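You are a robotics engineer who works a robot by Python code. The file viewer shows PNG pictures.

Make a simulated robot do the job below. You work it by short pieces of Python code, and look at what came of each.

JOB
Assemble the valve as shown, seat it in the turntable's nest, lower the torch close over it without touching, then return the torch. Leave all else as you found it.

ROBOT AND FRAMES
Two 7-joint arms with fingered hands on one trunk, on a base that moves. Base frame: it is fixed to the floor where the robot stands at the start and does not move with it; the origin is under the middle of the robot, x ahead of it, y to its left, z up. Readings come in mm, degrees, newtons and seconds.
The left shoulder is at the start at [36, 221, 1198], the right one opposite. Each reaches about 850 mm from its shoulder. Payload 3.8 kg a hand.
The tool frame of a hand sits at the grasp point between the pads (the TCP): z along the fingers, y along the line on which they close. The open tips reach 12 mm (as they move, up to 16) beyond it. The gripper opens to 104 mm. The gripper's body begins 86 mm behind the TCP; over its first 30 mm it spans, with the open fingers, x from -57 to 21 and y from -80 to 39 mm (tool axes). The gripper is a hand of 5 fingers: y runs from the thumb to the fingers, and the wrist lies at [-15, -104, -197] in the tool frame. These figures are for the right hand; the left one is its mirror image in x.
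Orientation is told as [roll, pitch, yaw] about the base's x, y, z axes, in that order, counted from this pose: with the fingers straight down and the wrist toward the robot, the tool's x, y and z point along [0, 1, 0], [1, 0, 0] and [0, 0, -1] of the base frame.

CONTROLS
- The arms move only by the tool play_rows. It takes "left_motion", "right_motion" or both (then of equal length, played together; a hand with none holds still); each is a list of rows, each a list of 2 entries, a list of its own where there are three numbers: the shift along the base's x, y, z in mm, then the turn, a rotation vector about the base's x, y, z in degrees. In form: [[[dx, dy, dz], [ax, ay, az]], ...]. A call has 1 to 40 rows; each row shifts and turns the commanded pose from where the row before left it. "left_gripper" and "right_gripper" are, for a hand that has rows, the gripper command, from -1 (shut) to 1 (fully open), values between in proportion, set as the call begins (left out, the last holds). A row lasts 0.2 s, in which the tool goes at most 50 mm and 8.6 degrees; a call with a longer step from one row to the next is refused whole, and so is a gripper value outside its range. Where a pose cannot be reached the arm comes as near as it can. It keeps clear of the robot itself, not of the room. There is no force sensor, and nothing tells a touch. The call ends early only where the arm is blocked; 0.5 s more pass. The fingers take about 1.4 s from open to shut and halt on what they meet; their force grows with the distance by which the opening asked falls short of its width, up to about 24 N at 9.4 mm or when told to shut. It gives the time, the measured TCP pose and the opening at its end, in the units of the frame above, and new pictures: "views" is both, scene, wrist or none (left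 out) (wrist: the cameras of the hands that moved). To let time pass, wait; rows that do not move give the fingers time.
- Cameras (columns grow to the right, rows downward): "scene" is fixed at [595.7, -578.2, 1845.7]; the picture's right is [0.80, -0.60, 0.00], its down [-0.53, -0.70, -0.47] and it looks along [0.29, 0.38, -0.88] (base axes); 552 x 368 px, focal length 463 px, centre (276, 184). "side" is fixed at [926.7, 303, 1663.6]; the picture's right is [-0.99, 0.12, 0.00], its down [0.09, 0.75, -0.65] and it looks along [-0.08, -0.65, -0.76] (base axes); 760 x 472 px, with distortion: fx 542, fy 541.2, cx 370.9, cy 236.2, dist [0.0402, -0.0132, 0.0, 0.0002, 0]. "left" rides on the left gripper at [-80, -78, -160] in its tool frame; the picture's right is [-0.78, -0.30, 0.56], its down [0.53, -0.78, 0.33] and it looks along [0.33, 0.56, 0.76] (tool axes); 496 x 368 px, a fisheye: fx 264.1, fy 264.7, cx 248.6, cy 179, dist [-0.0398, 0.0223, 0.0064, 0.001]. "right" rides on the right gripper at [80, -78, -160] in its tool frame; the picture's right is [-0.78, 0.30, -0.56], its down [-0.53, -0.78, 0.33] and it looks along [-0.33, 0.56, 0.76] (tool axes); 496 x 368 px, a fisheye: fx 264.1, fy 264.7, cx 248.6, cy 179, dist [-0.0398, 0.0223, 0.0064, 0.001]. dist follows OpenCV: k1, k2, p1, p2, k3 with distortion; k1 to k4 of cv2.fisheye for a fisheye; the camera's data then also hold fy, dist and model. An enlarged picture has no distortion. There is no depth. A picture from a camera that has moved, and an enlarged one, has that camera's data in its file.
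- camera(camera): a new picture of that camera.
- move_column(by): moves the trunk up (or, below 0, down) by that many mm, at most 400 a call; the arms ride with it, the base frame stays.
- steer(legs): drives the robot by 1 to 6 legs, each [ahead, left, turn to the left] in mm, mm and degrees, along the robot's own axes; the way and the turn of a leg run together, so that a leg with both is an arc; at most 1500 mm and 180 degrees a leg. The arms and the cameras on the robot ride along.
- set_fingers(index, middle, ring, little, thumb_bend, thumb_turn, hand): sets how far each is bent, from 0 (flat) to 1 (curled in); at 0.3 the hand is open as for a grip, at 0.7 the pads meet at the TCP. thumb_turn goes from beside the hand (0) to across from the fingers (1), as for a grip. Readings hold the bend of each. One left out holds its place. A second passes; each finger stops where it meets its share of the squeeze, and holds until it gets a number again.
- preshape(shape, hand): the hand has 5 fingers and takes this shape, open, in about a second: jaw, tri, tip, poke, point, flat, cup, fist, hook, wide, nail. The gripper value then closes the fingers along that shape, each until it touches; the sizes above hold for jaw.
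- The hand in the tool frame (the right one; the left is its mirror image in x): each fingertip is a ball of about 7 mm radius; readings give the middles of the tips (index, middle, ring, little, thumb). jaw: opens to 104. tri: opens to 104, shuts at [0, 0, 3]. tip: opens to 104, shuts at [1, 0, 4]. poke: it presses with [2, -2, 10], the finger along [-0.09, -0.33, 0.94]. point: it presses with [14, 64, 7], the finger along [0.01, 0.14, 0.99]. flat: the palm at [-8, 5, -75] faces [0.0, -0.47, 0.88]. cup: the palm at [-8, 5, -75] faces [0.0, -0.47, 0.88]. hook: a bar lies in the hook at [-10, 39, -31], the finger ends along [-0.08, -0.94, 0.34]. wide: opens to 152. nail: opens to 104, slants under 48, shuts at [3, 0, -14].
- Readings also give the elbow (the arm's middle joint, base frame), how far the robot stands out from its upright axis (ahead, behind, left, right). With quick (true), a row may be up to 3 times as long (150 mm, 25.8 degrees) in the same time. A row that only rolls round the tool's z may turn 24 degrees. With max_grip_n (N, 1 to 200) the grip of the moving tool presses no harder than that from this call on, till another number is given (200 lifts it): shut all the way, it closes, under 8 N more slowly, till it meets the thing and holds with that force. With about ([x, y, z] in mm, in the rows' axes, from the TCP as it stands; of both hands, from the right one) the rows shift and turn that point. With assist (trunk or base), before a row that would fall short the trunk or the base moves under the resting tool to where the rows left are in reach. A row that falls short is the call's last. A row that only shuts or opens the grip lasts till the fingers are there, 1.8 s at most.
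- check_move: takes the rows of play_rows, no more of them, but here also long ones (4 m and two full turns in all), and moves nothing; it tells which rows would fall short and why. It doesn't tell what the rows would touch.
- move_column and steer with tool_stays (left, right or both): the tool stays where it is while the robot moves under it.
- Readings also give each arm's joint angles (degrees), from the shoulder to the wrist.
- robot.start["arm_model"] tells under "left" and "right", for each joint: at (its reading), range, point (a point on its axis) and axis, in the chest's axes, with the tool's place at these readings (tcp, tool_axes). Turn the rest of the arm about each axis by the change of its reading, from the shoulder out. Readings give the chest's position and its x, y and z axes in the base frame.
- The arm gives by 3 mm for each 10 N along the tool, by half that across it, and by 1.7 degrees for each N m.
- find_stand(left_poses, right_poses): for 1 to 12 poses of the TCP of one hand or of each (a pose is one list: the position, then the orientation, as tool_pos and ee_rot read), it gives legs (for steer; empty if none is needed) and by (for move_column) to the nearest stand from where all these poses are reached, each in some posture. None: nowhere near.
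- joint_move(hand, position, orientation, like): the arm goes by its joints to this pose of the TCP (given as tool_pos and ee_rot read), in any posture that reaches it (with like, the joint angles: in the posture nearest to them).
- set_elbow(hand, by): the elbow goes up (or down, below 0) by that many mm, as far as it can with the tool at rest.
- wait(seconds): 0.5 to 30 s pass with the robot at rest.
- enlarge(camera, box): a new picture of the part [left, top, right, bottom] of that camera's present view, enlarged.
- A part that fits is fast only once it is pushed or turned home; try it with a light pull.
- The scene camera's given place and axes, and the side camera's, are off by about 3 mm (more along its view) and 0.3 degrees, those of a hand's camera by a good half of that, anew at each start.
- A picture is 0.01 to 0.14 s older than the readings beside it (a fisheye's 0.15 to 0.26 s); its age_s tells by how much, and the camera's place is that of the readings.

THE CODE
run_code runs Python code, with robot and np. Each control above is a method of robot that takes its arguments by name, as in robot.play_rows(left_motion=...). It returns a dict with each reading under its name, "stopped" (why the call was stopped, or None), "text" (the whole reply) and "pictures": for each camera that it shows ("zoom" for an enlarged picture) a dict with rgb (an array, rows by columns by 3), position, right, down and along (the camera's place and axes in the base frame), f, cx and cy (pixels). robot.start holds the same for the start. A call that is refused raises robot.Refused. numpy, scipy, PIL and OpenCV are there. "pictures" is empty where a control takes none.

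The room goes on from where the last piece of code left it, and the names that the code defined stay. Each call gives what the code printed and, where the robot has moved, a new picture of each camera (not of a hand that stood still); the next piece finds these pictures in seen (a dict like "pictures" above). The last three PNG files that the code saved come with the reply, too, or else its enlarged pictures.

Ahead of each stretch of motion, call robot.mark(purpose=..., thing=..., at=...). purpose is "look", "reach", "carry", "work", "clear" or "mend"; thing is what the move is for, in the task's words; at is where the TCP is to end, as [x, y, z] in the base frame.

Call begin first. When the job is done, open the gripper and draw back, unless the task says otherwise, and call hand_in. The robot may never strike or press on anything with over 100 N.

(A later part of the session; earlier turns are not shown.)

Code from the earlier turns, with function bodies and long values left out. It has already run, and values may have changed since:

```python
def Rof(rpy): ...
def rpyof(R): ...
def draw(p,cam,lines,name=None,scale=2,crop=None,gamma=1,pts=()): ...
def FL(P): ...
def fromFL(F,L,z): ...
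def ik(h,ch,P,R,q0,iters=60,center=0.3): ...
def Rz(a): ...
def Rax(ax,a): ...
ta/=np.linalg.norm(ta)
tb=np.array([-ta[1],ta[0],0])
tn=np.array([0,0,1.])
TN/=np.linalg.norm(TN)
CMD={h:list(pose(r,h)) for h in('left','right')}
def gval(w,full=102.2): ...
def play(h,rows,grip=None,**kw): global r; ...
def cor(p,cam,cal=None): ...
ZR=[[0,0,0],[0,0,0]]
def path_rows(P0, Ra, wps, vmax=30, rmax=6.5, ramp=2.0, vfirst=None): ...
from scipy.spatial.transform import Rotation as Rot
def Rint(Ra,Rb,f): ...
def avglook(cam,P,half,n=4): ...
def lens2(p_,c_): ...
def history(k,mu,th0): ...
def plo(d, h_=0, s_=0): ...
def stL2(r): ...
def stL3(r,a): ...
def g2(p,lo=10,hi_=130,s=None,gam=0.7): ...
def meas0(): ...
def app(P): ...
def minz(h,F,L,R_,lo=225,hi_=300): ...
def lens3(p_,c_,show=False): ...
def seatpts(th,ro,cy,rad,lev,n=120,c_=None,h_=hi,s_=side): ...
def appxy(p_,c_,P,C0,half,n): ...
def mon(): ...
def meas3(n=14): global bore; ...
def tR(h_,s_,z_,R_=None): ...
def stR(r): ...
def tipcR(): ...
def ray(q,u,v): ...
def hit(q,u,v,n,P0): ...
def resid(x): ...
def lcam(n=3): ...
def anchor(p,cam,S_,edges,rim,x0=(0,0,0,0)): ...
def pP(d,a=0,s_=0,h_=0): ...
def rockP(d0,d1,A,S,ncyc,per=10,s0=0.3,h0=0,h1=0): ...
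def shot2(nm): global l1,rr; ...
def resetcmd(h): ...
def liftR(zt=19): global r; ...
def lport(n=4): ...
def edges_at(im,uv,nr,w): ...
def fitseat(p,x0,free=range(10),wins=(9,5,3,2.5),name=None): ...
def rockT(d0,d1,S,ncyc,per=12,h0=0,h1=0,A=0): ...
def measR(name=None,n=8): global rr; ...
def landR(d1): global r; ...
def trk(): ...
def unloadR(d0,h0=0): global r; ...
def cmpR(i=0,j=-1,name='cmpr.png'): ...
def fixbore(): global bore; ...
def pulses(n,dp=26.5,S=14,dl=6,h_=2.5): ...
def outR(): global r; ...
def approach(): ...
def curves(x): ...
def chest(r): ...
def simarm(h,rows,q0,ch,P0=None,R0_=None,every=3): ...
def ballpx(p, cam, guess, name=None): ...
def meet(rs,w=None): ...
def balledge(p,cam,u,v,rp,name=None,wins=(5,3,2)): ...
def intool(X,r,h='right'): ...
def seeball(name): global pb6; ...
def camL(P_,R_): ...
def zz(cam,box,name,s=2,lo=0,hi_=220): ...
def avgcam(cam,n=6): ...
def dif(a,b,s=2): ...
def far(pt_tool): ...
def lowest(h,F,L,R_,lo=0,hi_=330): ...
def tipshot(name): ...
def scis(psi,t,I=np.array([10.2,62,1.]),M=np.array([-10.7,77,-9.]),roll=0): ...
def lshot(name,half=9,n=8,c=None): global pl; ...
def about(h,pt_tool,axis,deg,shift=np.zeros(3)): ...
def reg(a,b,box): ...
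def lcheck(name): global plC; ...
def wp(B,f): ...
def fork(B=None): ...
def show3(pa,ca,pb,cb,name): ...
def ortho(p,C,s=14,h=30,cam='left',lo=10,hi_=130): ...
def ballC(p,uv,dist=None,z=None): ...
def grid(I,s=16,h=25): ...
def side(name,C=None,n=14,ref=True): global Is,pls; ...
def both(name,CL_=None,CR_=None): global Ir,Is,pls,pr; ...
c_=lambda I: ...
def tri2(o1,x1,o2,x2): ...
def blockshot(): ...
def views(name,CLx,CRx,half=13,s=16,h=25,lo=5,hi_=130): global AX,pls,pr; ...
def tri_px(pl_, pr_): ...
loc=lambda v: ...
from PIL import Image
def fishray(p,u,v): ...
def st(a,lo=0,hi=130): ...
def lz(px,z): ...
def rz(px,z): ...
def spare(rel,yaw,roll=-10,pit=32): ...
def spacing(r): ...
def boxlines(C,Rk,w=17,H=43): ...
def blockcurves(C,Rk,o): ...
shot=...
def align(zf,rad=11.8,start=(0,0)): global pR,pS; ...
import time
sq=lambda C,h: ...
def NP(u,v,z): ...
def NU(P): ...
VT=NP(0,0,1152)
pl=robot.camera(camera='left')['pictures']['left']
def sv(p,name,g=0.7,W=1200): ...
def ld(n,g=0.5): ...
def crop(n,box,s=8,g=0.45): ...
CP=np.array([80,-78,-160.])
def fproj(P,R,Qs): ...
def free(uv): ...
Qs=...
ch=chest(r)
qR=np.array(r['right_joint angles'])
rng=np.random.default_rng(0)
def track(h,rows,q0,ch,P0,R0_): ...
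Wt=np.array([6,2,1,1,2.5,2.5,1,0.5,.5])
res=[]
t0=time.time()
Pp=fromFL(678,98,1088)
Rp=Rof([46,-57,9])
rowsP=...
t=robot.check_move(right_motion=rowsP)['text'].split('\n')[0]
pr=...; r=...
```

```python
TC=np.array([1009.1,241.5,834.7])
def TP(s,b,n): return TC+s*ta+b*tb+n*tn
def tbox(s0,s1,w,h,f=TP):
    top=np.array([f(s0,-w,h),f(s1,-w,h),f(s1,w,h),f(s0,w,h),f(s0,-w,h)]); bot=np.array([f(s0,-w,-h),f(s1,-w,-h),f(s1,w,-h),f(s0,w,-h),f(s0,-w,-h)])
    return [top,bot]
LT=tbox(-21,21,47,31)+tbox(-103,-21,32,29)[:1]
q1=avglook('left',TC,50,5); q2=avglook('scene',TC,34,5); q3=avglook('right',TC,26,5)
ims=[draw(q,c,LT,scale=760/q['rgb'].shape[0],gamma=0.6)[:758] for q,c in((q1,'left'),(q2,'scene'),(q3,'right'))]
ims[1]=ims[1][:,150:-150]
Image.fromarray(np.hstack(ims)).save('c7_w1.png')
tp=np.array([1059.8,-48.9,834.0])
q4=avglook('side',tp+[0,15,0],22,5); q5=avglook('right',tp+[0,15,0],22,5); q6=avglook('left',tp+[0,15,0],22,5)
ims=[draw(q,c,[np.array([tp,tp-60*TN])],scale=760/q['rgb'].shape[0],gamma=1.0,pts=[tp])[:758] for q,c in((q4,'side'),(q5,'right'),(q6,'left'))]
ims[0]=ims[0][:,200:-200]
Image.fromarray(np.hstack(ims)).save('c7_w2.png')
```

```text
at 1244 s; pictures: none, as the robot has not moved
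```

View /workdir/runs/start0/c7_w1.png

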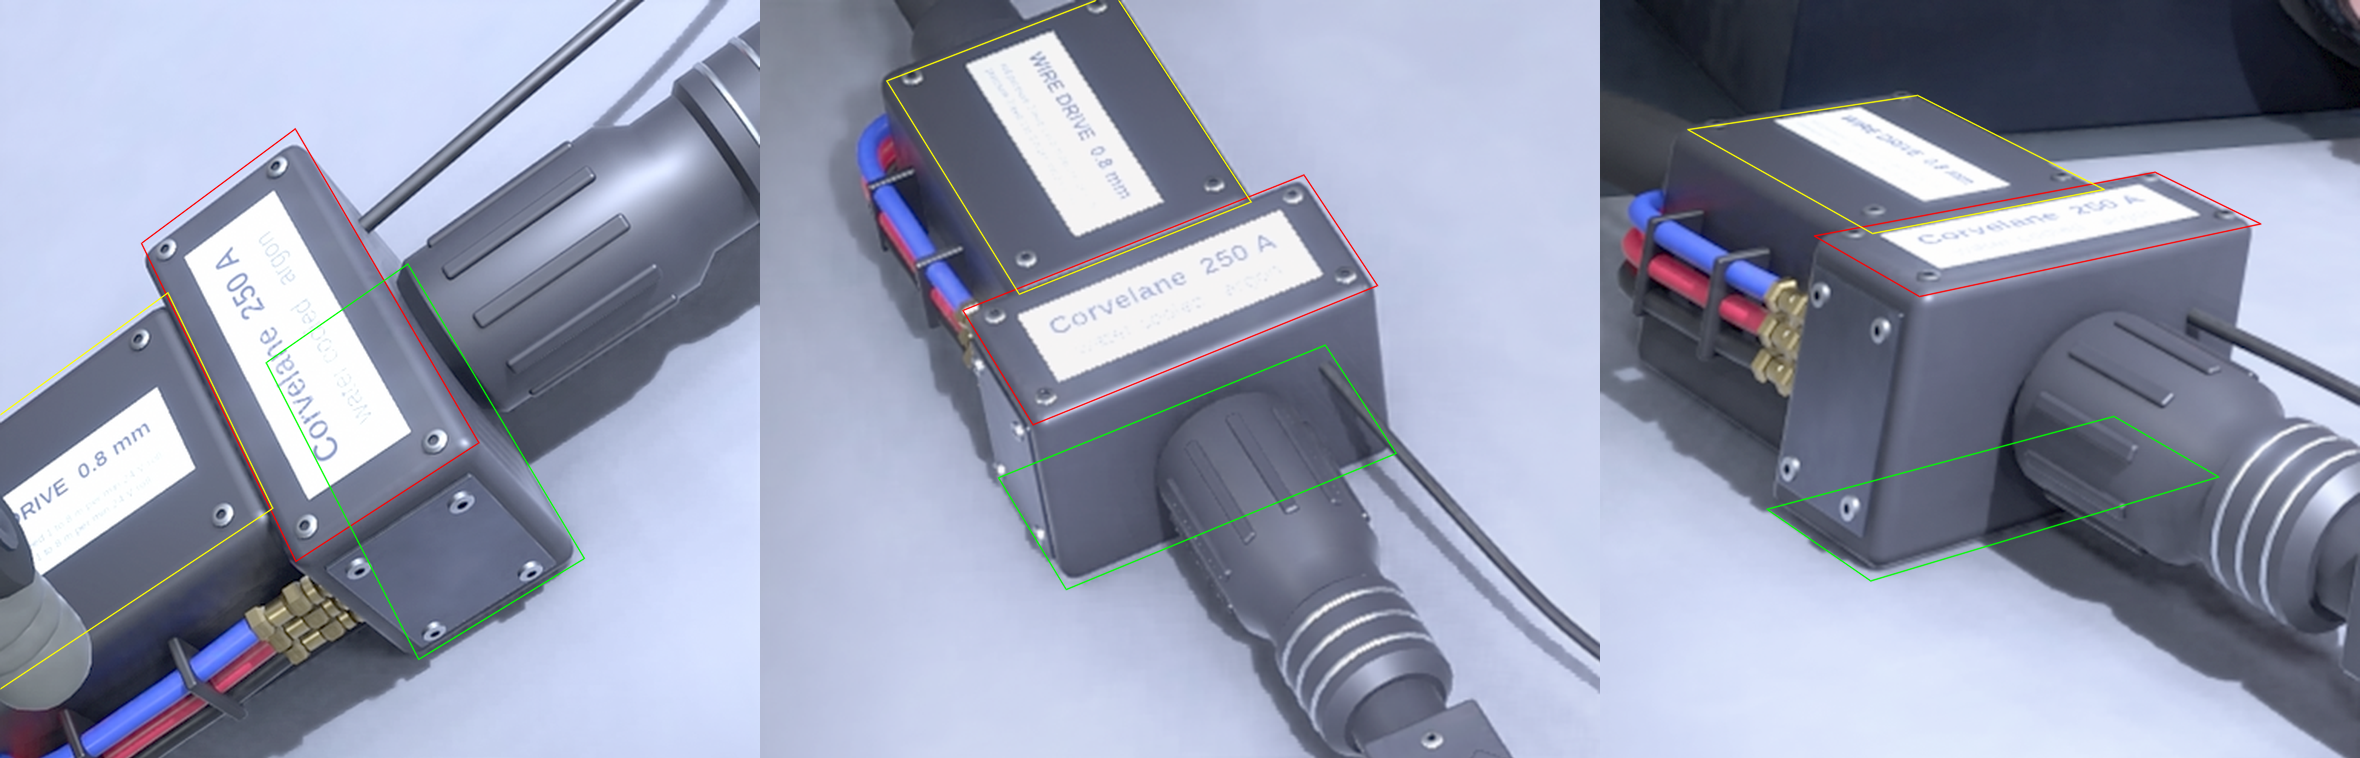

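View /workdir/runs/start0/c7_w2.png

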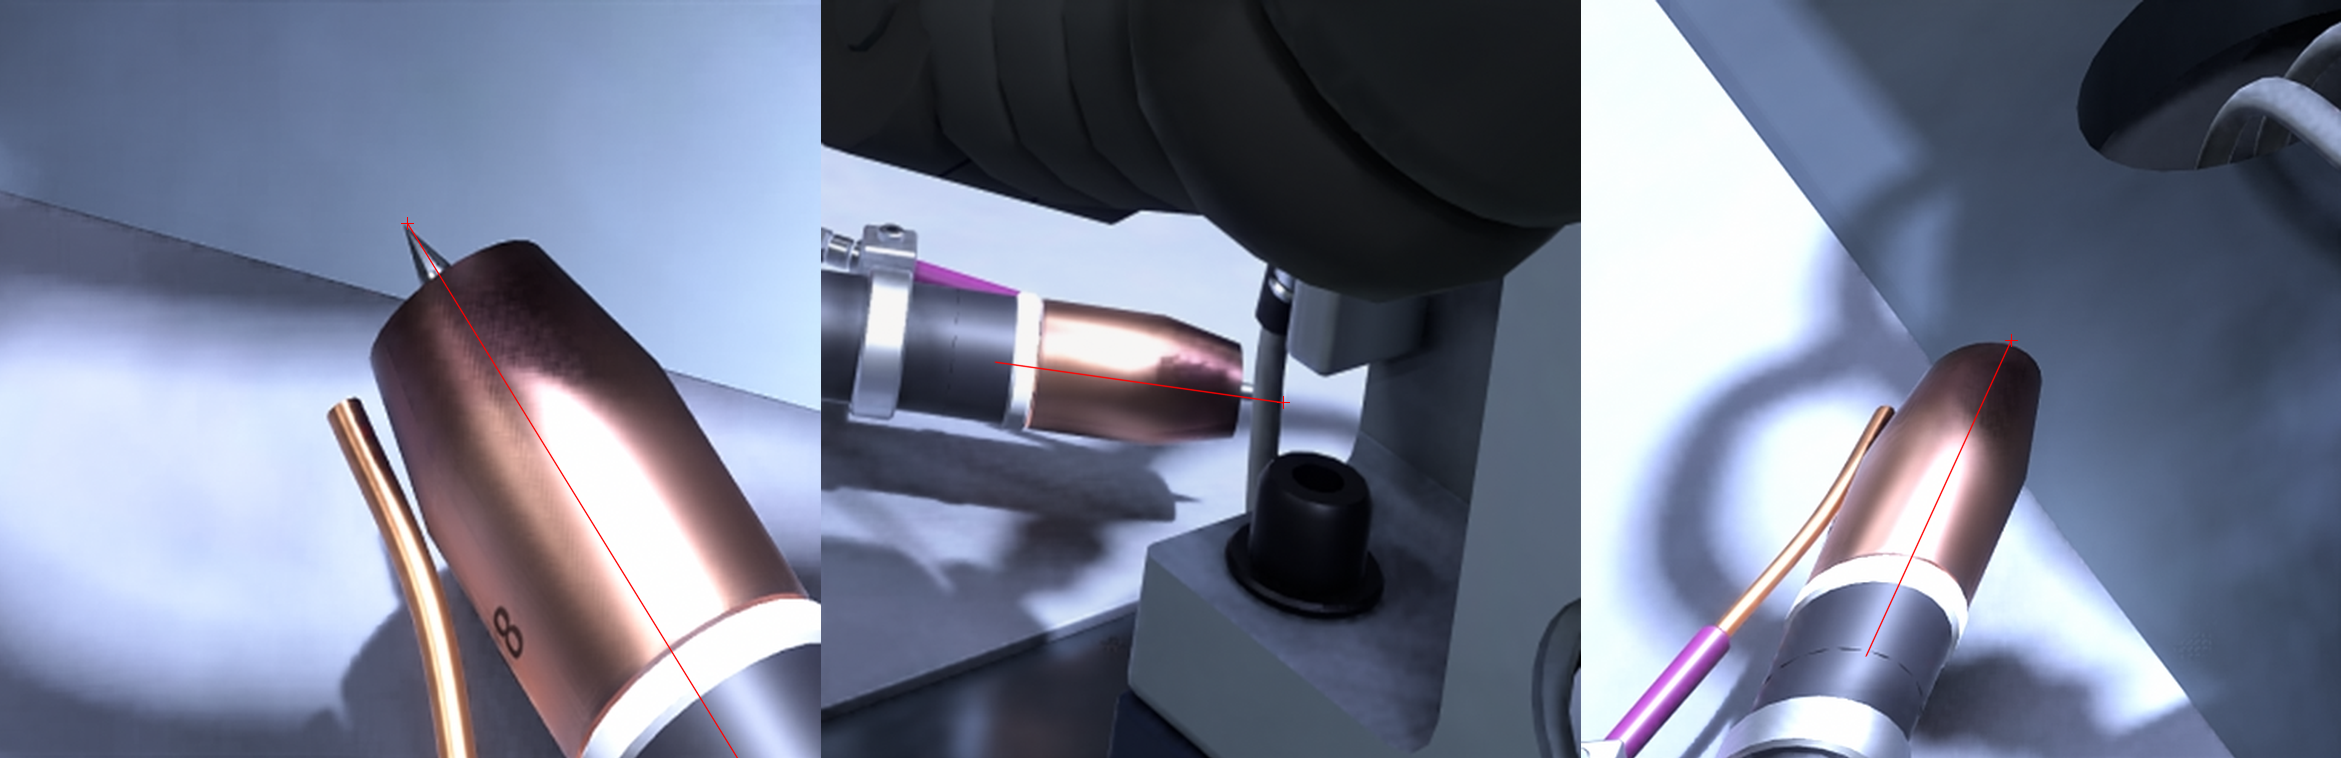

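```python
E0=fromFL(955,290,960)
q4=avglook('side',E0+[0,0,40],95,2); q6=avglook('left',E0,60,2); q7=avglook('scene',E0+[0,0,60],60,2)
sv(q4,'c7_w3.png',0.8,1520); sv(q6,'c7_w4.png',0.8,992); sv(q7,'c7_w5.png',0.8,1104)
print(q4['rgb'].shape,q6['rgb'].shape,q7['rgb'].shape)
```

```text
(473, 760, 3) (496, 496, 3) (368, 552, 3)
at 1244 s; pictures: c7_w3.png, c7_w4.png, c7_w5.png
```

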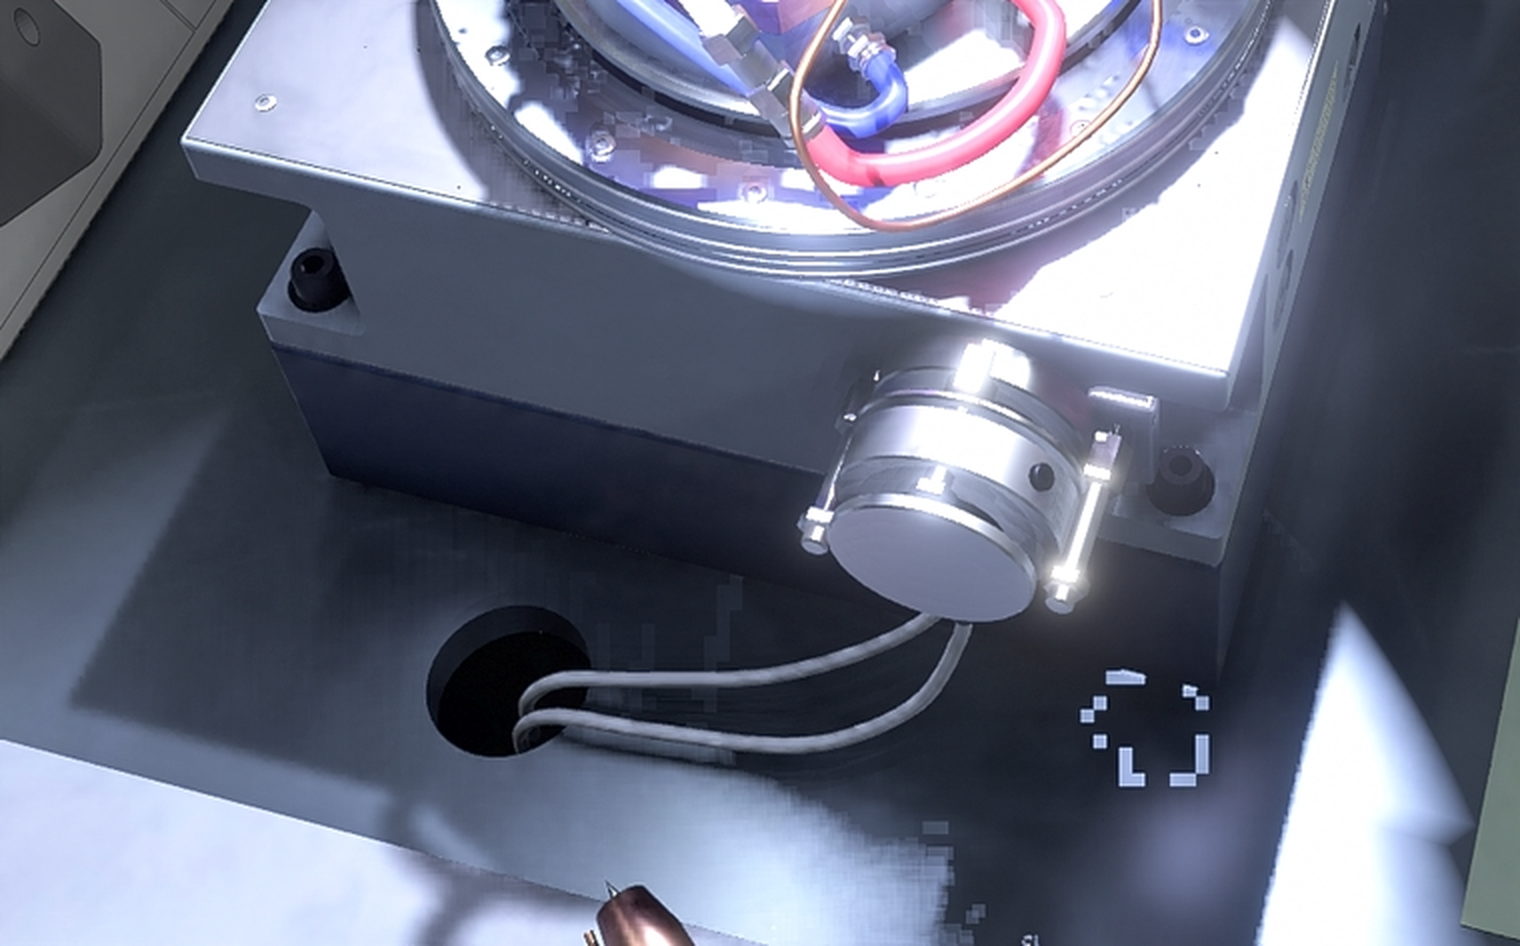

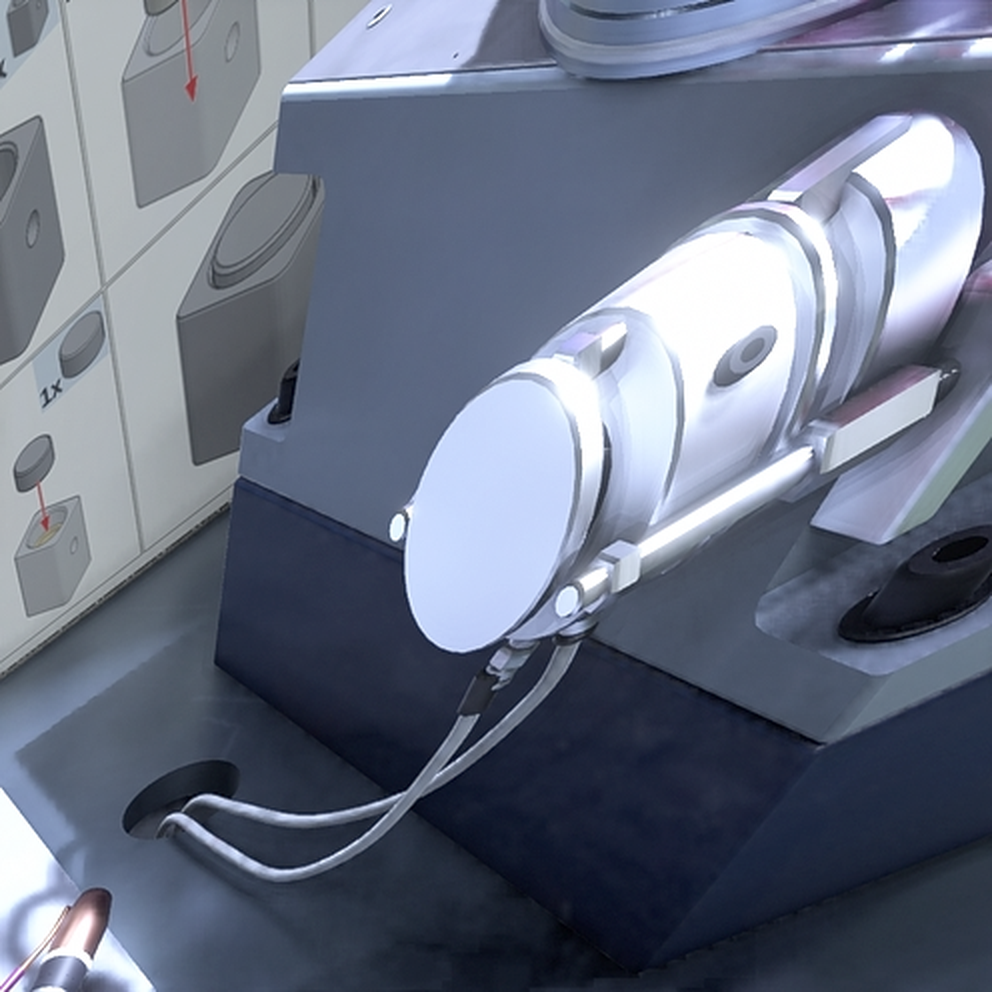

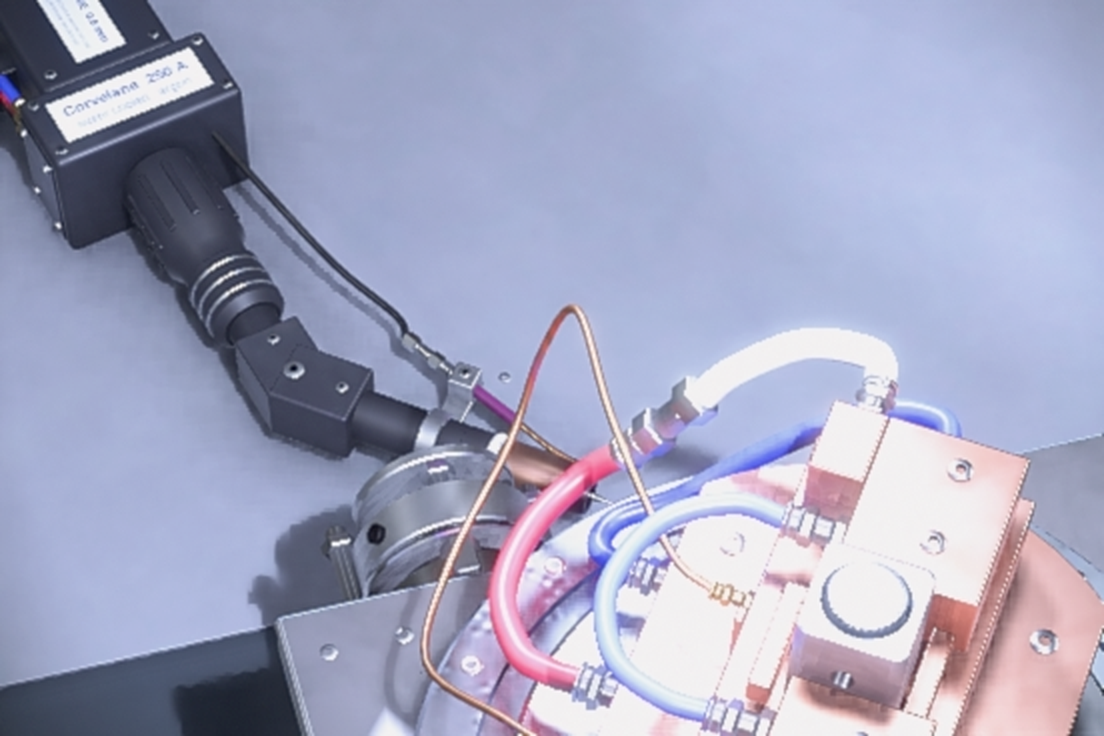

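```python
def tr(qa,ca,ua,qb,cb,ub):
    o1,d1=ray(cor(qa,ca),*ua); o2,d2=ray(cor(qb,cb),*ub); return tri2(o1,o1+d1,o2,o2+d2)
for nm,x in (('enc',tr(q4,'side',(465,282.5),q6,'left',(246,256))),('rod',tr(q4,'side',(407.5,272.5),q6,'left',(199,263))),('wire',tr(q4,'side',(445,114),q7,'scene',(285,153))),('plate far-left',tr(q4,'side',(92,70),q6,'left',(141,44)))):
    print(nm,np.round(FL(x[0])),round(x[1],1))
print('tip',FL(tp),'TC',FL(TC),'rear',FL(TP(-130,0,0)),'VT',FL(VT))
TIP=np.array([1059.8,-48.9,834.5]); print('tip in torch',(TIP-TC)@ta,(TIP-TC)@tb, 'TN',TN@ta,TN@tb)
CAPTOP=VT+[0,0,2.9]
def grip(tau,s=9,n=8,rho=0): return TP(s,0,n),Rax(tb,tau)@Rax(ta,rho)@np.c_[-ta,tb,-tn]
def passq(psi):
    zt=Rz(psi)@[1,0,0]; A=np.c_[TN,-tn,np.cross(TN,-tn)]; d=np.array([0,0,-1.]); B=np.c_[d,zt,np.cross(d,zt)]; return B@A.T
qL=np.array(r['left_joint angles']); ch=chest(r)
for tau in (0,15,-15):
    Pg,Rg=grip(tau); qg,e,mg,pts=ik('left',ch,Pg,Rg,qL,iters=60,center=0.05); print('tau',tau,'grip',np.round(rpyof(Rg)),np.round(qg),round(e,1),round(mg),'elb',np.round(FL(pts[3])),'wr',np.round(FL(pts[5])))
    for psi in (-90,-75,-60,-45,-30,-15):
        Q=passq(psi); P=CAPTOP+[0,0,15]+Q@(Pg-TIP); R=Q@Rg
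        P1=Pg+[0,0,150]; mid=np.array([*((P1+P)/2)[:2],P[2]-60])
        rows=path_rows(Pg,Rg,[(P1,Rg),(mid,Rint(Rg,R,0.45)),(P+[0,0,50],R),(P,R)],vmax=35,rmax=7)
        q,me,mm,dq,out=track('left',rows,qg,ch,Pg,Rg)
        print('  psi',psi,np.round(FL(P)),'rot',round(np.degrees(Rot.from_matrix(Q).magnitude())),'err',round(me,1),'mg',round(mm),'dq',round(dq),np.round(q),'elb',np.round(FL(out[-1][3])),'wr',np.round(FL(out[-1][5])))
```

```text
enc [906. 288. 969.] 1.5
rod [943. 286. 959.] 1.2
wire [ 935.  258. 1091.] 32.7
plate far-left [1161.  229. 1004.] 1.8
tip [1001.19  350.97  834.  ] TC [845.57 601.34 834.7 ] rear [815.09 727.72 834.7 ] VT [ 990.73   91.86 1152.  ]
tip in torch 279.8821979310879 92.56676121191309 TN 0.7911676545042221 0.6115993316431012
tau 0 grip [ 0.  0. -8.] [ 25.  47. -35.  71.  35. -42.  31.] 0.0 69 elb [ 429.  597. 1138.] wr [ 743.  583. 1040.]
  psi -90 [ 902.   65. 1441.] rot 159 err 71.0 mg 0 dq 24 [112. -15. -47.   2. 120. -96. 163.] elb [ 573.  302. 1443.] wr [ 877.  234. 1550.]
  psi -75 [ 912.   43. 1441.] rot 170 err 77.4 mg 0 dq 26 [ 116.   11. -102.   52.  164.  -55.  172.] elb [ 587.  426. 1444.] wr [ 852.  245. 1517.]
  psi -60 [ 927.   24. 1441.] rot 180 err 0.0 mg 25 dq 12 [  92.    5.  -53.   61.   92.  -57. -141.] elb [ 614.  400. 1347.] wr [ 817.  204. 1517.]
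  psi -45 [ 947.   10. 1441.] rot 169 err 0.0 mg 21 dq 12 [  95.    2.  -59.   61.   74.  -51. -118.] elb [ 613.  381. 1361.] wr [ 794.  155. 1517.]
  psi -30 [ 970.    1. 1441.] rot 158 err 0.0 mg 12 dq 11 [ 99.  -6. -63.  53.  57. -51. -99.] elb [ 605.  340. 1377.] wr [ 785.  102. 1517.]
  psi -15 [ 994.   -1. 1441.] rot 148 err 85.3 mg 0 dq 15 [106. -20. -69.  31.  49. -51. -87.] elb [ 577.  273. 1403.] wr [ 789.   48. 1517.]
tau 15 grip [15.  0. -8.] [ 27.  42. -38.  72.  16. -53.  37.] 0.0 62 elb [ 442.  579. 1128.] wr [ 755.  533. 1037.]
  psi -90 [ 902.   65. 1441.] rot 159 err 97.3 mg 0 dq 18 [ 96.  -6. -31.  19. 113. -94. 162.] elb [ 608.  355. 1375.] wr [ 915.  287. 1473.]
  psi -75 [ 912.   43. 1441.] rot 170 err 831.6 mg 0 dq 96 [ 170.  -23.  -46.    2.  108. -115.  -40.] elb [ 352.  261. 1582.] wr [ 422.  145. 1882.]
  psi -60 [ 927.   24. 1441.] rot 180 err 0.0 mg 7 dq 23 [  91.   10.  -59.   61.  115.  -48. -165.] elb [ 614.  423. 1337.] wr [ 839.  227. 1476.]
  psi -45 [ 947.   10. 1441.] rot 169 err 0.0 mg 28 dq 19 [  95.    9.  -68.   66.   94.  -34. -138.] elb [ 613.  418. 1354.] wr [ 809.  183. 1476.]
  psi -30 [ 970.    1. 1441.] rot 158 err 0.0 mg 23 dq 14 [  97.    3.  -71.   63.   62.  -35. -105.] elb [ 612.  385. 1365.] wr [ 792.  133. 1476.]
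  psi -15 [ 994.   -1. 1441.] rot 148 err 0.0 mg 11 dq 11 [ 98.  -8. -70.  52.  40. -42. -87.] elb [ 605.  332. 1369.] wr [ 788.   80. 1476.]
tau -15 grip [-15.   0.  -8.] [ 25.  50. -36.  65.  64. -32.  15.] 0.0 63 elb [ 425.  607. 1148.] wr [ 731.  632. 1029.]
  psi -90 [ 902.   65. 1441.] rot 159 err 70.6 mg 0 dq 16 [108.   2. -69.  32. 130. -83. 172.] elb [ 599.  381. 1418.] wr [ 870.  254. 1556.]
  psi -75 [ 912.   43. 1441.] rot 170 err 831.1 mg 0 dq 125 [  94.   -3.  -38.   48.   85.  -80. -145.] elb [ 611.  365. 1364.] wr [ 834.  218. 1557.]
  psi -60 [ 927.   24. 1441.] rot 180 err 0.0 mg 17 dq 10 [  98.   -2.  -52.   53.   82.  -68. -126.] elb [ 609.  367. 1379.] wr [ 807.  173. 1557.]
  psi -45 [ 947.   10. 1441.] rot 169 err 0.0 mg 10 dq 10 [ 102.   -7.  -56.   48.   70.  -63. -109.] elb [ 601.  335. 1394.] wr [ 792.  122. 1557.]
  psi -30 [ 970.    1. 1441.] rot 158 err 830.9 mg 0 dq 33 [ 170.  -23.   -8.    2.  115.  -65. -172.] elb [ 344.  277. 1590.] wr [ 420.  152. 1885.]
  psi -15 [ 994.   -1. 1441.] rot 148 err 116.7 mg 2 dq 20 [111. -21. -69.  22.  55. -61. -82.] elb [ 567.  269. 1424.] wr [ 806.   78. 1548.]
at 1244 s; pictures: none, as the robot has not moved
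```

```python
def carry_wps(Pg,Rg,tipT,psi,hover=45):
    # tipT: tip in tool frame, Rg: tool orientation with the torch level
    Q=passq(psi); R=Q@Rg; P=CAPTOP+[0,0,hover]-R@tipT
    Fg,Lg,zg=FL(Pg); Fp,Lp,zp=FL(P)
    return [(fromFL(Fg-3,Lg+8,zg+110),Rg),(fromFL(Fg-5,Lg+5,zg+290),Rint(Rg,R,0.10)),(fromFL(Fg+5,Lg-90,zg+490),Rint(Rg,R,0.32)),(fromFL(Fg+35,Lg-280,zp+5),Rint(Rg,R,0.60)),(fromFL(Fp-20,Lp+110,zp+22),Rint(Rg,R,0.87)),(P,R)]
Pg,Rg=grip(0,9,3); tipT=Rg.T@(TIP-Pg); rearT=Rg.T@(TP(-135,0,0)-Pg); kneeT=Rg.T@(TP(165,0,0)-Pg)
qg,e,mg,pts=ik('left',ch,Pg,Rg,qL,iters=60,center=0.05)
for psi in (-50,):
    rows=path_rows(Pg,Rg,carry_wps(Pg,Rg,tipT,psi),vmax=24,rmax=5,ramp=4); print(len(rows))
    P_,R_=Pg.copy(),Rg.copy(); q=qg
    for i,(dp,dr) in enumerate(rows):
        P_=P_+dp; R_=Rot.from_rotvec(np.radians(dr)).as_matrix()@R_; q,err,mg,pts=ik('left',ch,P_,R_,q,iters=14,center=0.05)
        if i%3==0 or i==len(rows)-1: print(i,'tcp',np.round(FL(P_)),'tip',np.round(FL(P_+R_@tipT)),'rear',np.round(FL(P_+R_@rearT)),'cam',np.round(FL(P_+R_@[-80,-78,-160])),'elb',np.round(FL(pts[3])),'g',np.round(R_.T@[0,0,-1],2),round(err,1),round(mg),np.round(q))
```

```text
50
0 tcp [848. 593. 841.] tip [1001.  351.  837.] rear [814. 733. 838.] cam [ 791.  497. 1001.] elb [ 429.  596. 1138.] g [0. 0. 1.] 0.0 68 [ 25.  47. -35.  70.  35. -42.  31.]
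3 tcp [846. 597. 885.] tip [999. 356. 882.] rear [812. 737. 882.] cam [ 789.  501. 1045.] elb [ 421.  614. 1155.] g [0. 0. 1.] 0.0 66 [ 25.  52. -33.  78.  38. -47.  32.]
6 tcp [845. 601. 956.] tip [996. 357. 952.] rear [812. 741. 954.] cam [ 786.  504. 1115.] elb [ 414.  635. 1182.] g [-0.01 -0.01  1.  ] 0.0 57 [ 26.  58. -31.  87.  42. -54.  32.]
9 tcp [ 844.  600. 1028.] tip [ 975.  346. 1013.] rear [ 824.  742. 1035.] cam [ 770.  498. 1177.] elb [ 406.  652. 1210.] g [-0.07 -0.07  1.  ] 0.0 48 [ 28.  64. -28.  96.  45. -58.  29.]
12 tcp [ 843.  598. 1100.] tip [ 953.  336. 1072.] rear [ 834.  741. 1116.] cam [ 753.  493. 1237.] elb [ 402.  663. 1236.] g [-0.13 -0.12  0.98] 0.0 42 [ 32.  69. -26. 102.  49. -62.  25.]
15 tcp [ 843.  591. 1168.] tip [ 922.  321. 1119.] rear [ 849.  732. 1199.] cam [ 731.  485. 1288.] elb [ 399.  670. 1257.] g [-0.23 -0.18  0.95] 0.0 38 [ 36.  72. -24. 106.  52. -64.  17.]
18 tcp [ 845.  563. 1236.] tip [ 889.  291. 1158.] rear [ 869.  696. 1285.] cam [ 709.  462. 1333.] elb [ 411.  668. 1264.] g [-0.36 -0.24  0.9 ] 0.0 33 [ 44.  71. -24. 111.  53. -68.   9.]
21 tcp [ 850.  524. 1299.] tip [ 862.  260. 1189.] rear [ 888.  645. 1367.] cam [ 692.  434. 1371.] elb [ 440.  657. 1266.] g [-0.49 -0.27  0.83] 0.0 31 [ 54.  66. -26. 113.  53. -73.  -0.]
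24 tcp [ 855.  482. 1353.] tip [ 837.  236. 1209.] rear [ 905.  585. 1441.] cam [ 679.  411. 1400.] elb [ 470.  643. 1274.] g [-0.62 -0.28  0.73] 0.0 31 [ 64.  61. -29. 113.  53. -75. -10.]
27 tcp [ 863.  429. 1408.] tip [ 820.  212. 1226.] rear [ 919.  509. 1514.] cam [ 674.  385. 1428.] elb [ 506.  621. 1290.] g [-0.75 -0.24  0.62] 0.0 33 [ 73.  53. -34. 111.  53. -75. -21.]
30 tcp [ 873.  369. 1454.] tip [ 814.  190. 1238.] rear [ 930.  422. 1575.] cam [ 678.  358. 1451.] elb [ 538.  592. 1311.] g [-0.85 -0.17  0.5 ] 0.0 36 [ 82.  45. -38. 108.  54. -74. -31.]
33 tcp [ 883.  308. 1476.] tip [ 820.  175. 1232.] rear [ 935.  334. 1609.] cam [ 691.  333. 1456.] elb [ 560.  566. 1325.] g [-0.93 -0.07  0.37] 0.0 40 [ 86.  39. -43. 104.  55. -70. -42.]
36 tcp [ 896.  250. 1485.] tip [ 838.  167. 1217.] rear [ 936.  246. 1623.] cam [ 714.  313. 1452.] elb [ 576.  541. 1333.] g [-0.97  0.06  0.25] 0.0 45 [ 88.  34. -46.  99.  58. -64. -56.]
39 tcp [ 910.  189. 1491.] tip [ 870.  157. 1209.] rear [ 932.  158. 1629.] cam [ 747.  289. 1453.] elb [ 591.  510. 1343.] g [-0.97  0.21  0.15] 0.0 50 [ 91.  27. -50.  92.  63. -59. -73.]
42 tcp [ 924.  126. 1493.] tip [ 911.  143. 1207.] rear [ 924.   72. 1626.] cam [ 786.  260. 1458.] elb [ 604.  469. 1357.] g [-0.93  0.37  0.07] 0.0 42 [ 94.  19. -53.  81.  71. -56. -92.]
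45 tcp [ 936.   59. 1484.] tip [ 957.  116. 1204.] rear [ 914.  -12. 1607.] cam [ 827.  218. 1458.] elb [ 611.  417. 1369.] g [-0.86  0.52  0.02] 0.0 32 [  96.    9.  -55.   67.   78.  -54. -113.]
48 tcp [ 944.   15. 1472.] tip [ 989.   94. 1200.] rear [ 906.  -64. 1586.] cam [ 853.  187. 1455.] elb [ 610.  377. 1377.] g [-0.8   0.61  0.  ] 0.0 24 [  98.    1.  -56.   56.   83.  -54. -128.]
49 tcp [ 944.   12. 1471.] tip [ 991.   92. 1200.] rear [ 906.  -67. 1585.] cam [ 855.  185. 1455.] elb [ 610.  374. 1378.] g [-0.79  0.61 -0.  ] 0.0 23 [  98.    0.  -56.   55.   83.  -54. -129.]
at 1244 s; pictures: none, as the robot has not moved
```

```python
o1,d1=fishray(pl,445/2,192/2); o2,d2=fishray(pr,592/3,778/3); x,e=tri2(o1,o1+d1,o2,o2+d2); print('fitting',np.round(x),round(e,1),'s,b',np.round([(x-TC)@ta,(x-TC)@tb]))
Pg,Rg=grip(0,9,3)
robot.mark(purpose="reach",thing="torch",at=[float(v) for v in Pg])
r=robot.preshape(shape='wide',hand='left'); print(r['left_fingertips'],r['left_finger_gap'])
rows=path_rows(CMD['left'][0],CMD['left'][1],[(Pg+[-25,8,105],Rg),(Pg+[0,0,48],Rg)],vmax=28)
r=play('left',rows,grip=gval(118,152))
shot('c7_x1.png',TC+[0,0,40],62,LT[:2],cams=('scene','right'),h='left',tips=(0,1,2,3,4))
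```

```text
fitting [1242.  290.  842.] 1.6 s,b [-82. 223.]
[[-7.3, 81.0, -13.3], [10.9, 82.4, -13.6], [28.9, 77.1, -12.8], [45.5, 69.5, -28.7], [1.4, -81.8, -13.2]] 150.1
t 1246.8 stop None | cmd [1007.79  232.6   885.7 ] [-0.   0.  -8.4] | read [1009.9  233.3  884.4] [0.2, 0.1, -7.9] gap 117.8
 tips [[-5.8, 64.4, -0.7], [10.8, 66.4, 0.0], [27.3, 66.6, -4.4], [43.4, 63.9, -24.1], [0.5, -66.1, -1.8]] q [25.3, 50.6, -33.6, 77.4, 36.7, -47.5, 32.2]
at 1247 s; pictures: scene, left, side, c7_x1.png
```

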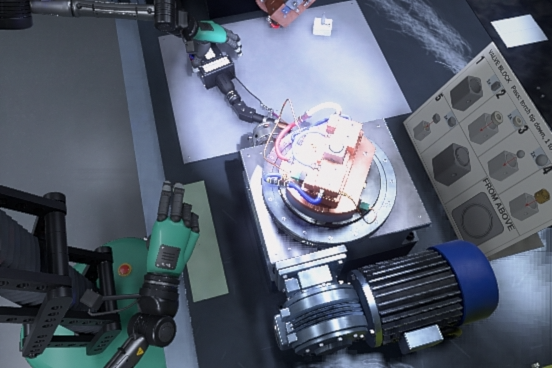

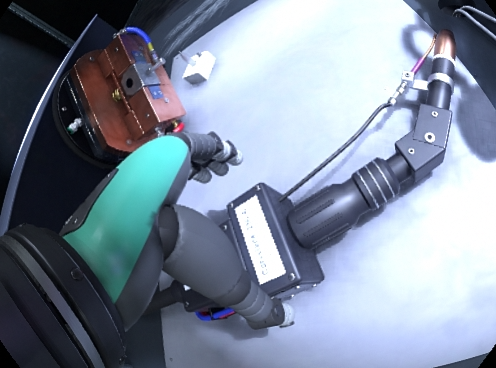

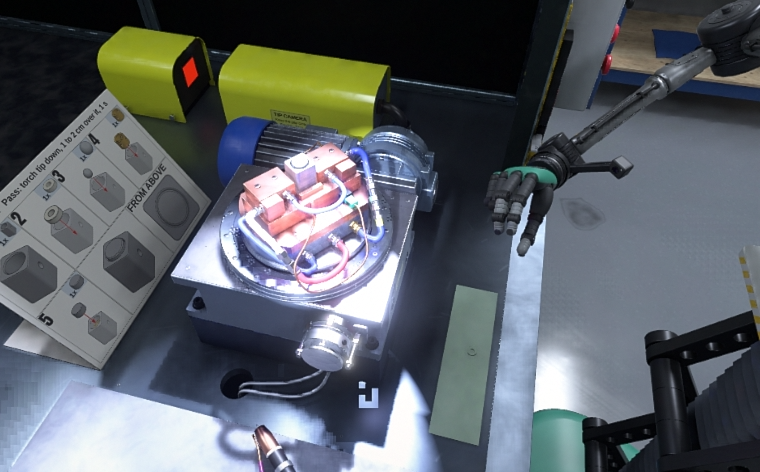

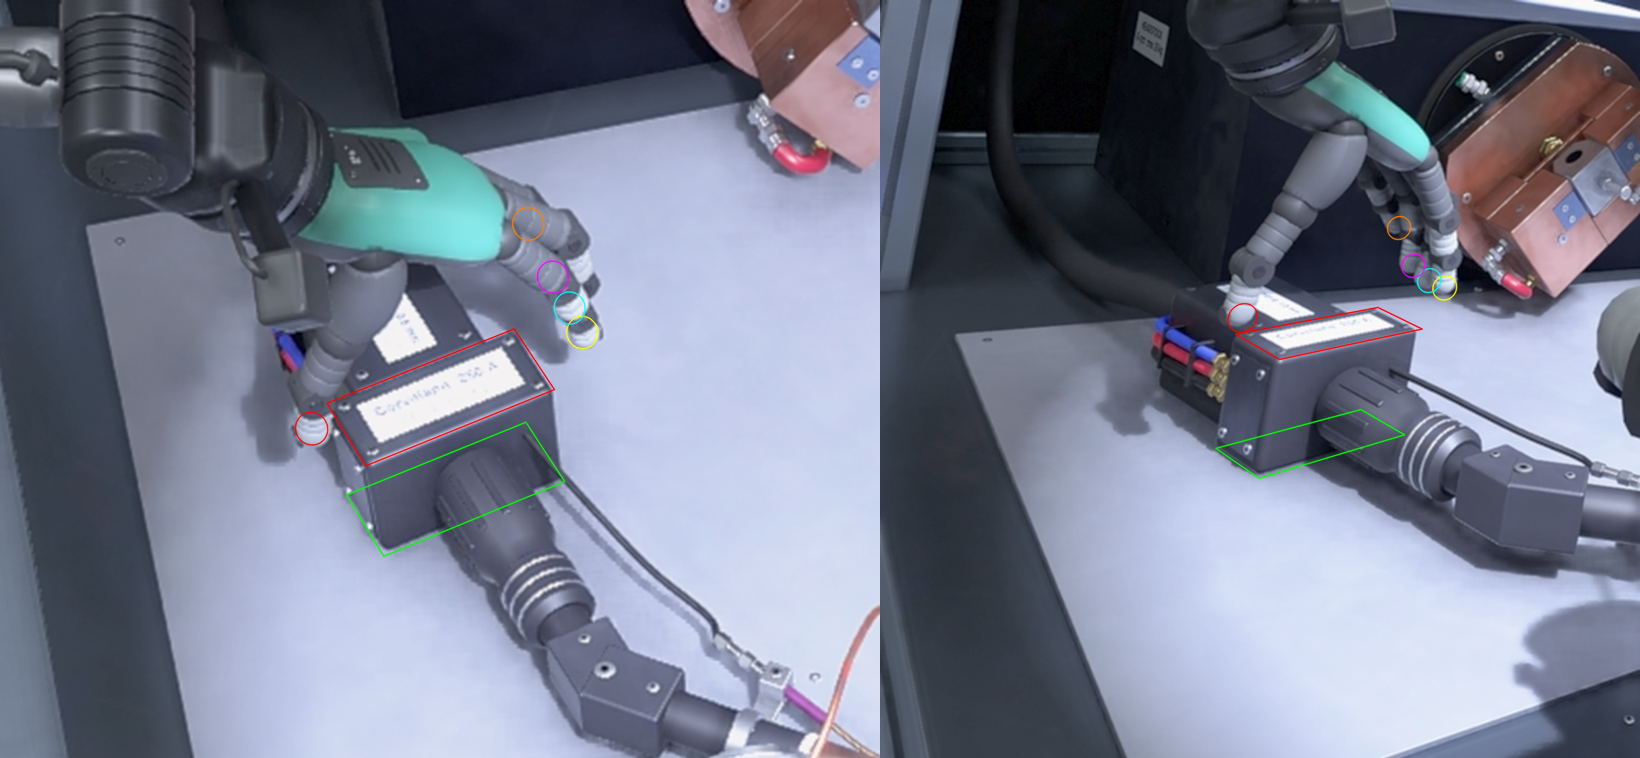

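```python
Pg,Rg=grip(0,8,7)
rows=path_rows(CMD['left'][0],CMD['left'][1],[(Pg,Rg)],vmax=11)
r=play('left',rows,grip=gval(112,152))
shot('c7_x2.png',TC+[0,0,20],36,LT[:2],cams=('scene','right'),h='left',tips=(0,1,2,3,4))
q1=avglook('left',TC+[0,0,15],110,3); draw(q1,'left',LT[:2],'c7_x3.png',scale=2,gamma=0.7)
```

```text
t 1248.6 stop None | cmd [1007.93  233.59  841.7 ] [-0.   0.  -8.4] | read [1007.9  233.7  841.2] [0.2, 0.0, -7.9] gap 112.9
 tips [[-5.9, 63.0, 0.3], [10.8, 63.0, 1.1], [27.0, 62.8, -1.6], [44.4, 60.9, -22.0], [0.0, -63.7, 0.6]] q [25.0, 46.5, -34.9, 70.2, 34.6, -41.9, 30.9]
at 1249 s; pictures: scene, left, side, c7_x2.png, c7_x3.png
```

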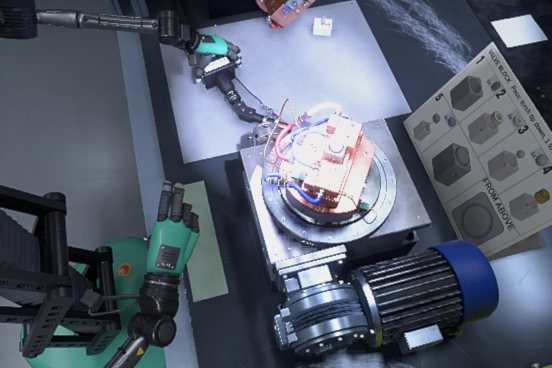

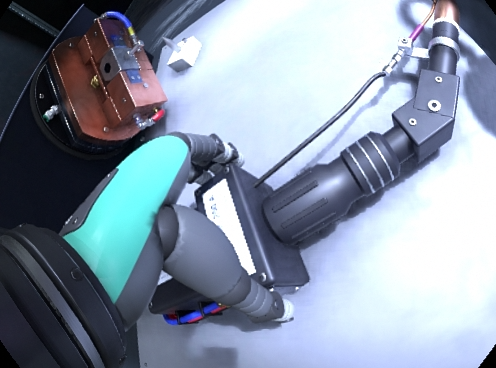

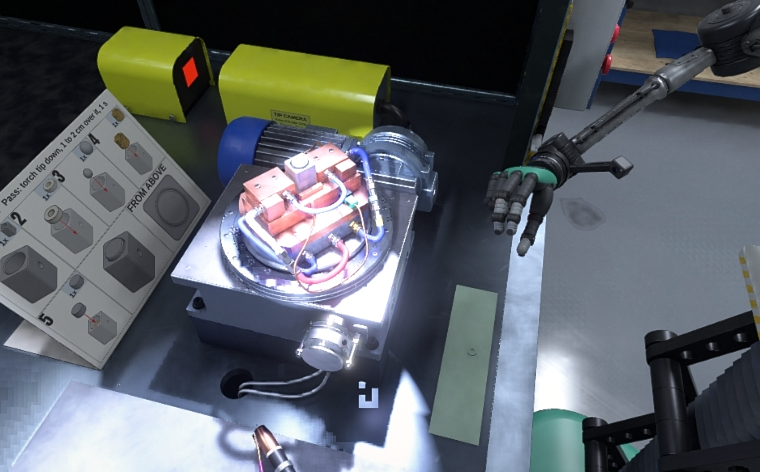

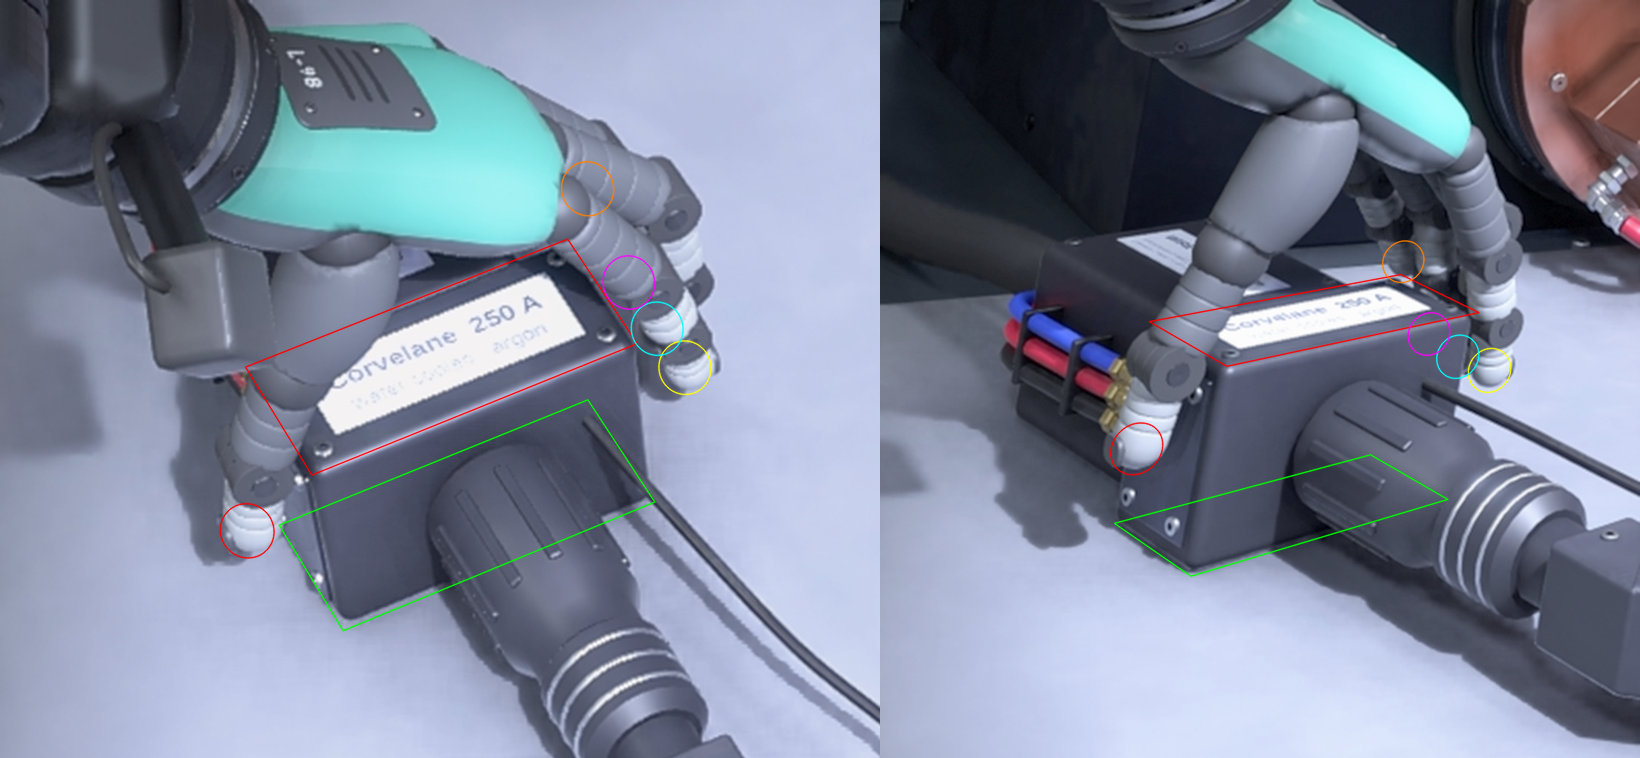

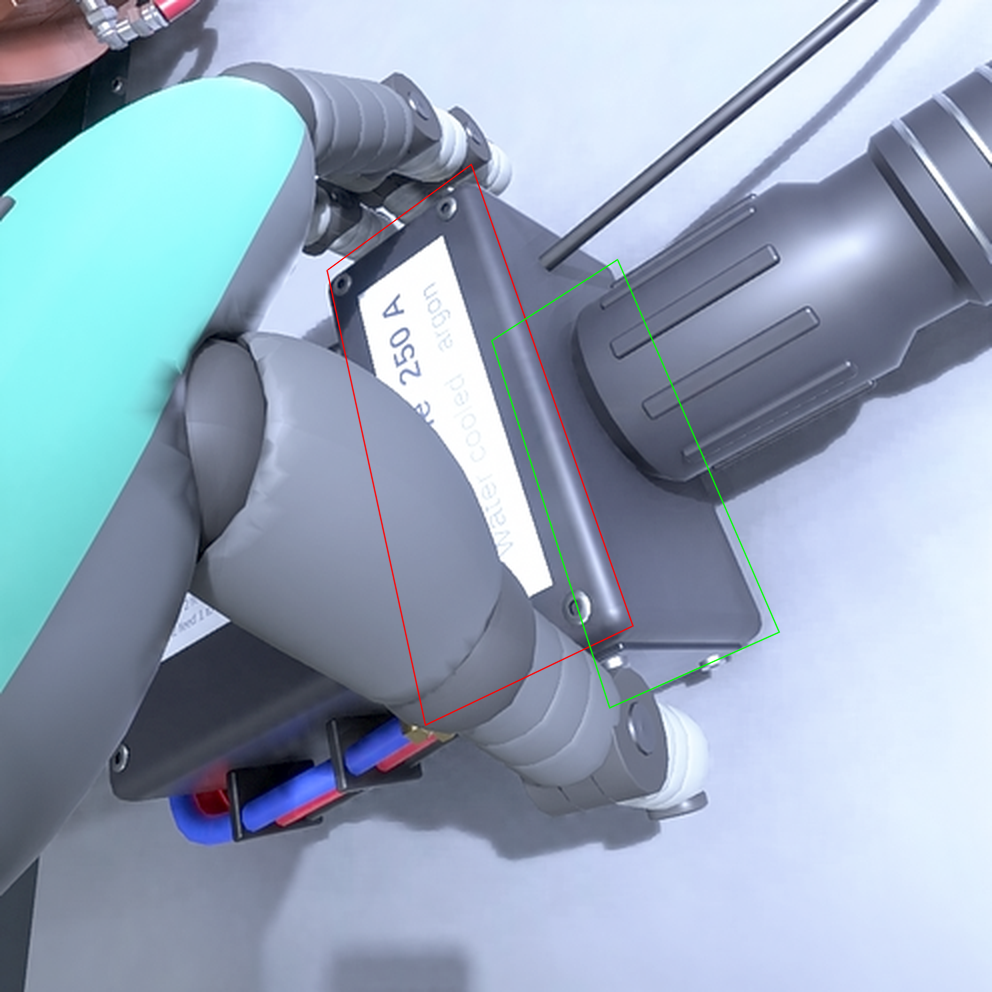

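```python
r=play('left',[ZR,ZR,ZR,ZR,ZR],grip=-1,max_grip_n=200); print(r['left_bend'])
shot('c7_x4.png',TC+[0,0,20],36,LT[:2],cams=('scene','right'),h='left',tips=(0,1,2,3,4))
qa0=robot.camera(camera='left')['pictures']['left']
q1=avglook('left',TC+[0,0,15],110,3); draw(q1,'left',LT[:2],'c7_x5.png',scale=2,gamma=0.7)
```

```text
t 1250.5 stop None | cmd [1007.93  233.59  841.7 ] [-0.   0.  -8.4] | read [1009.2  233.6  842.2] [0.1, -0.2, -8.2] gap 85.6
 tips [[-6.3, 52.0, 3.3], [11.2, 49.8, 3.7], [26.8, 49.4, -0.1], [42.7, 46.5, -14.0], [0.3, -56.0, 2.1]] q [24.7, 46.7, -34.8, 70.4, 34.7, -41.5, 30.8]
[0.36, 0.37, 0.37, 0.43, 0.38, 0.98]
at 1251 s; pictures: scene, left, side, c7_x4.png, c7_x5.png
```

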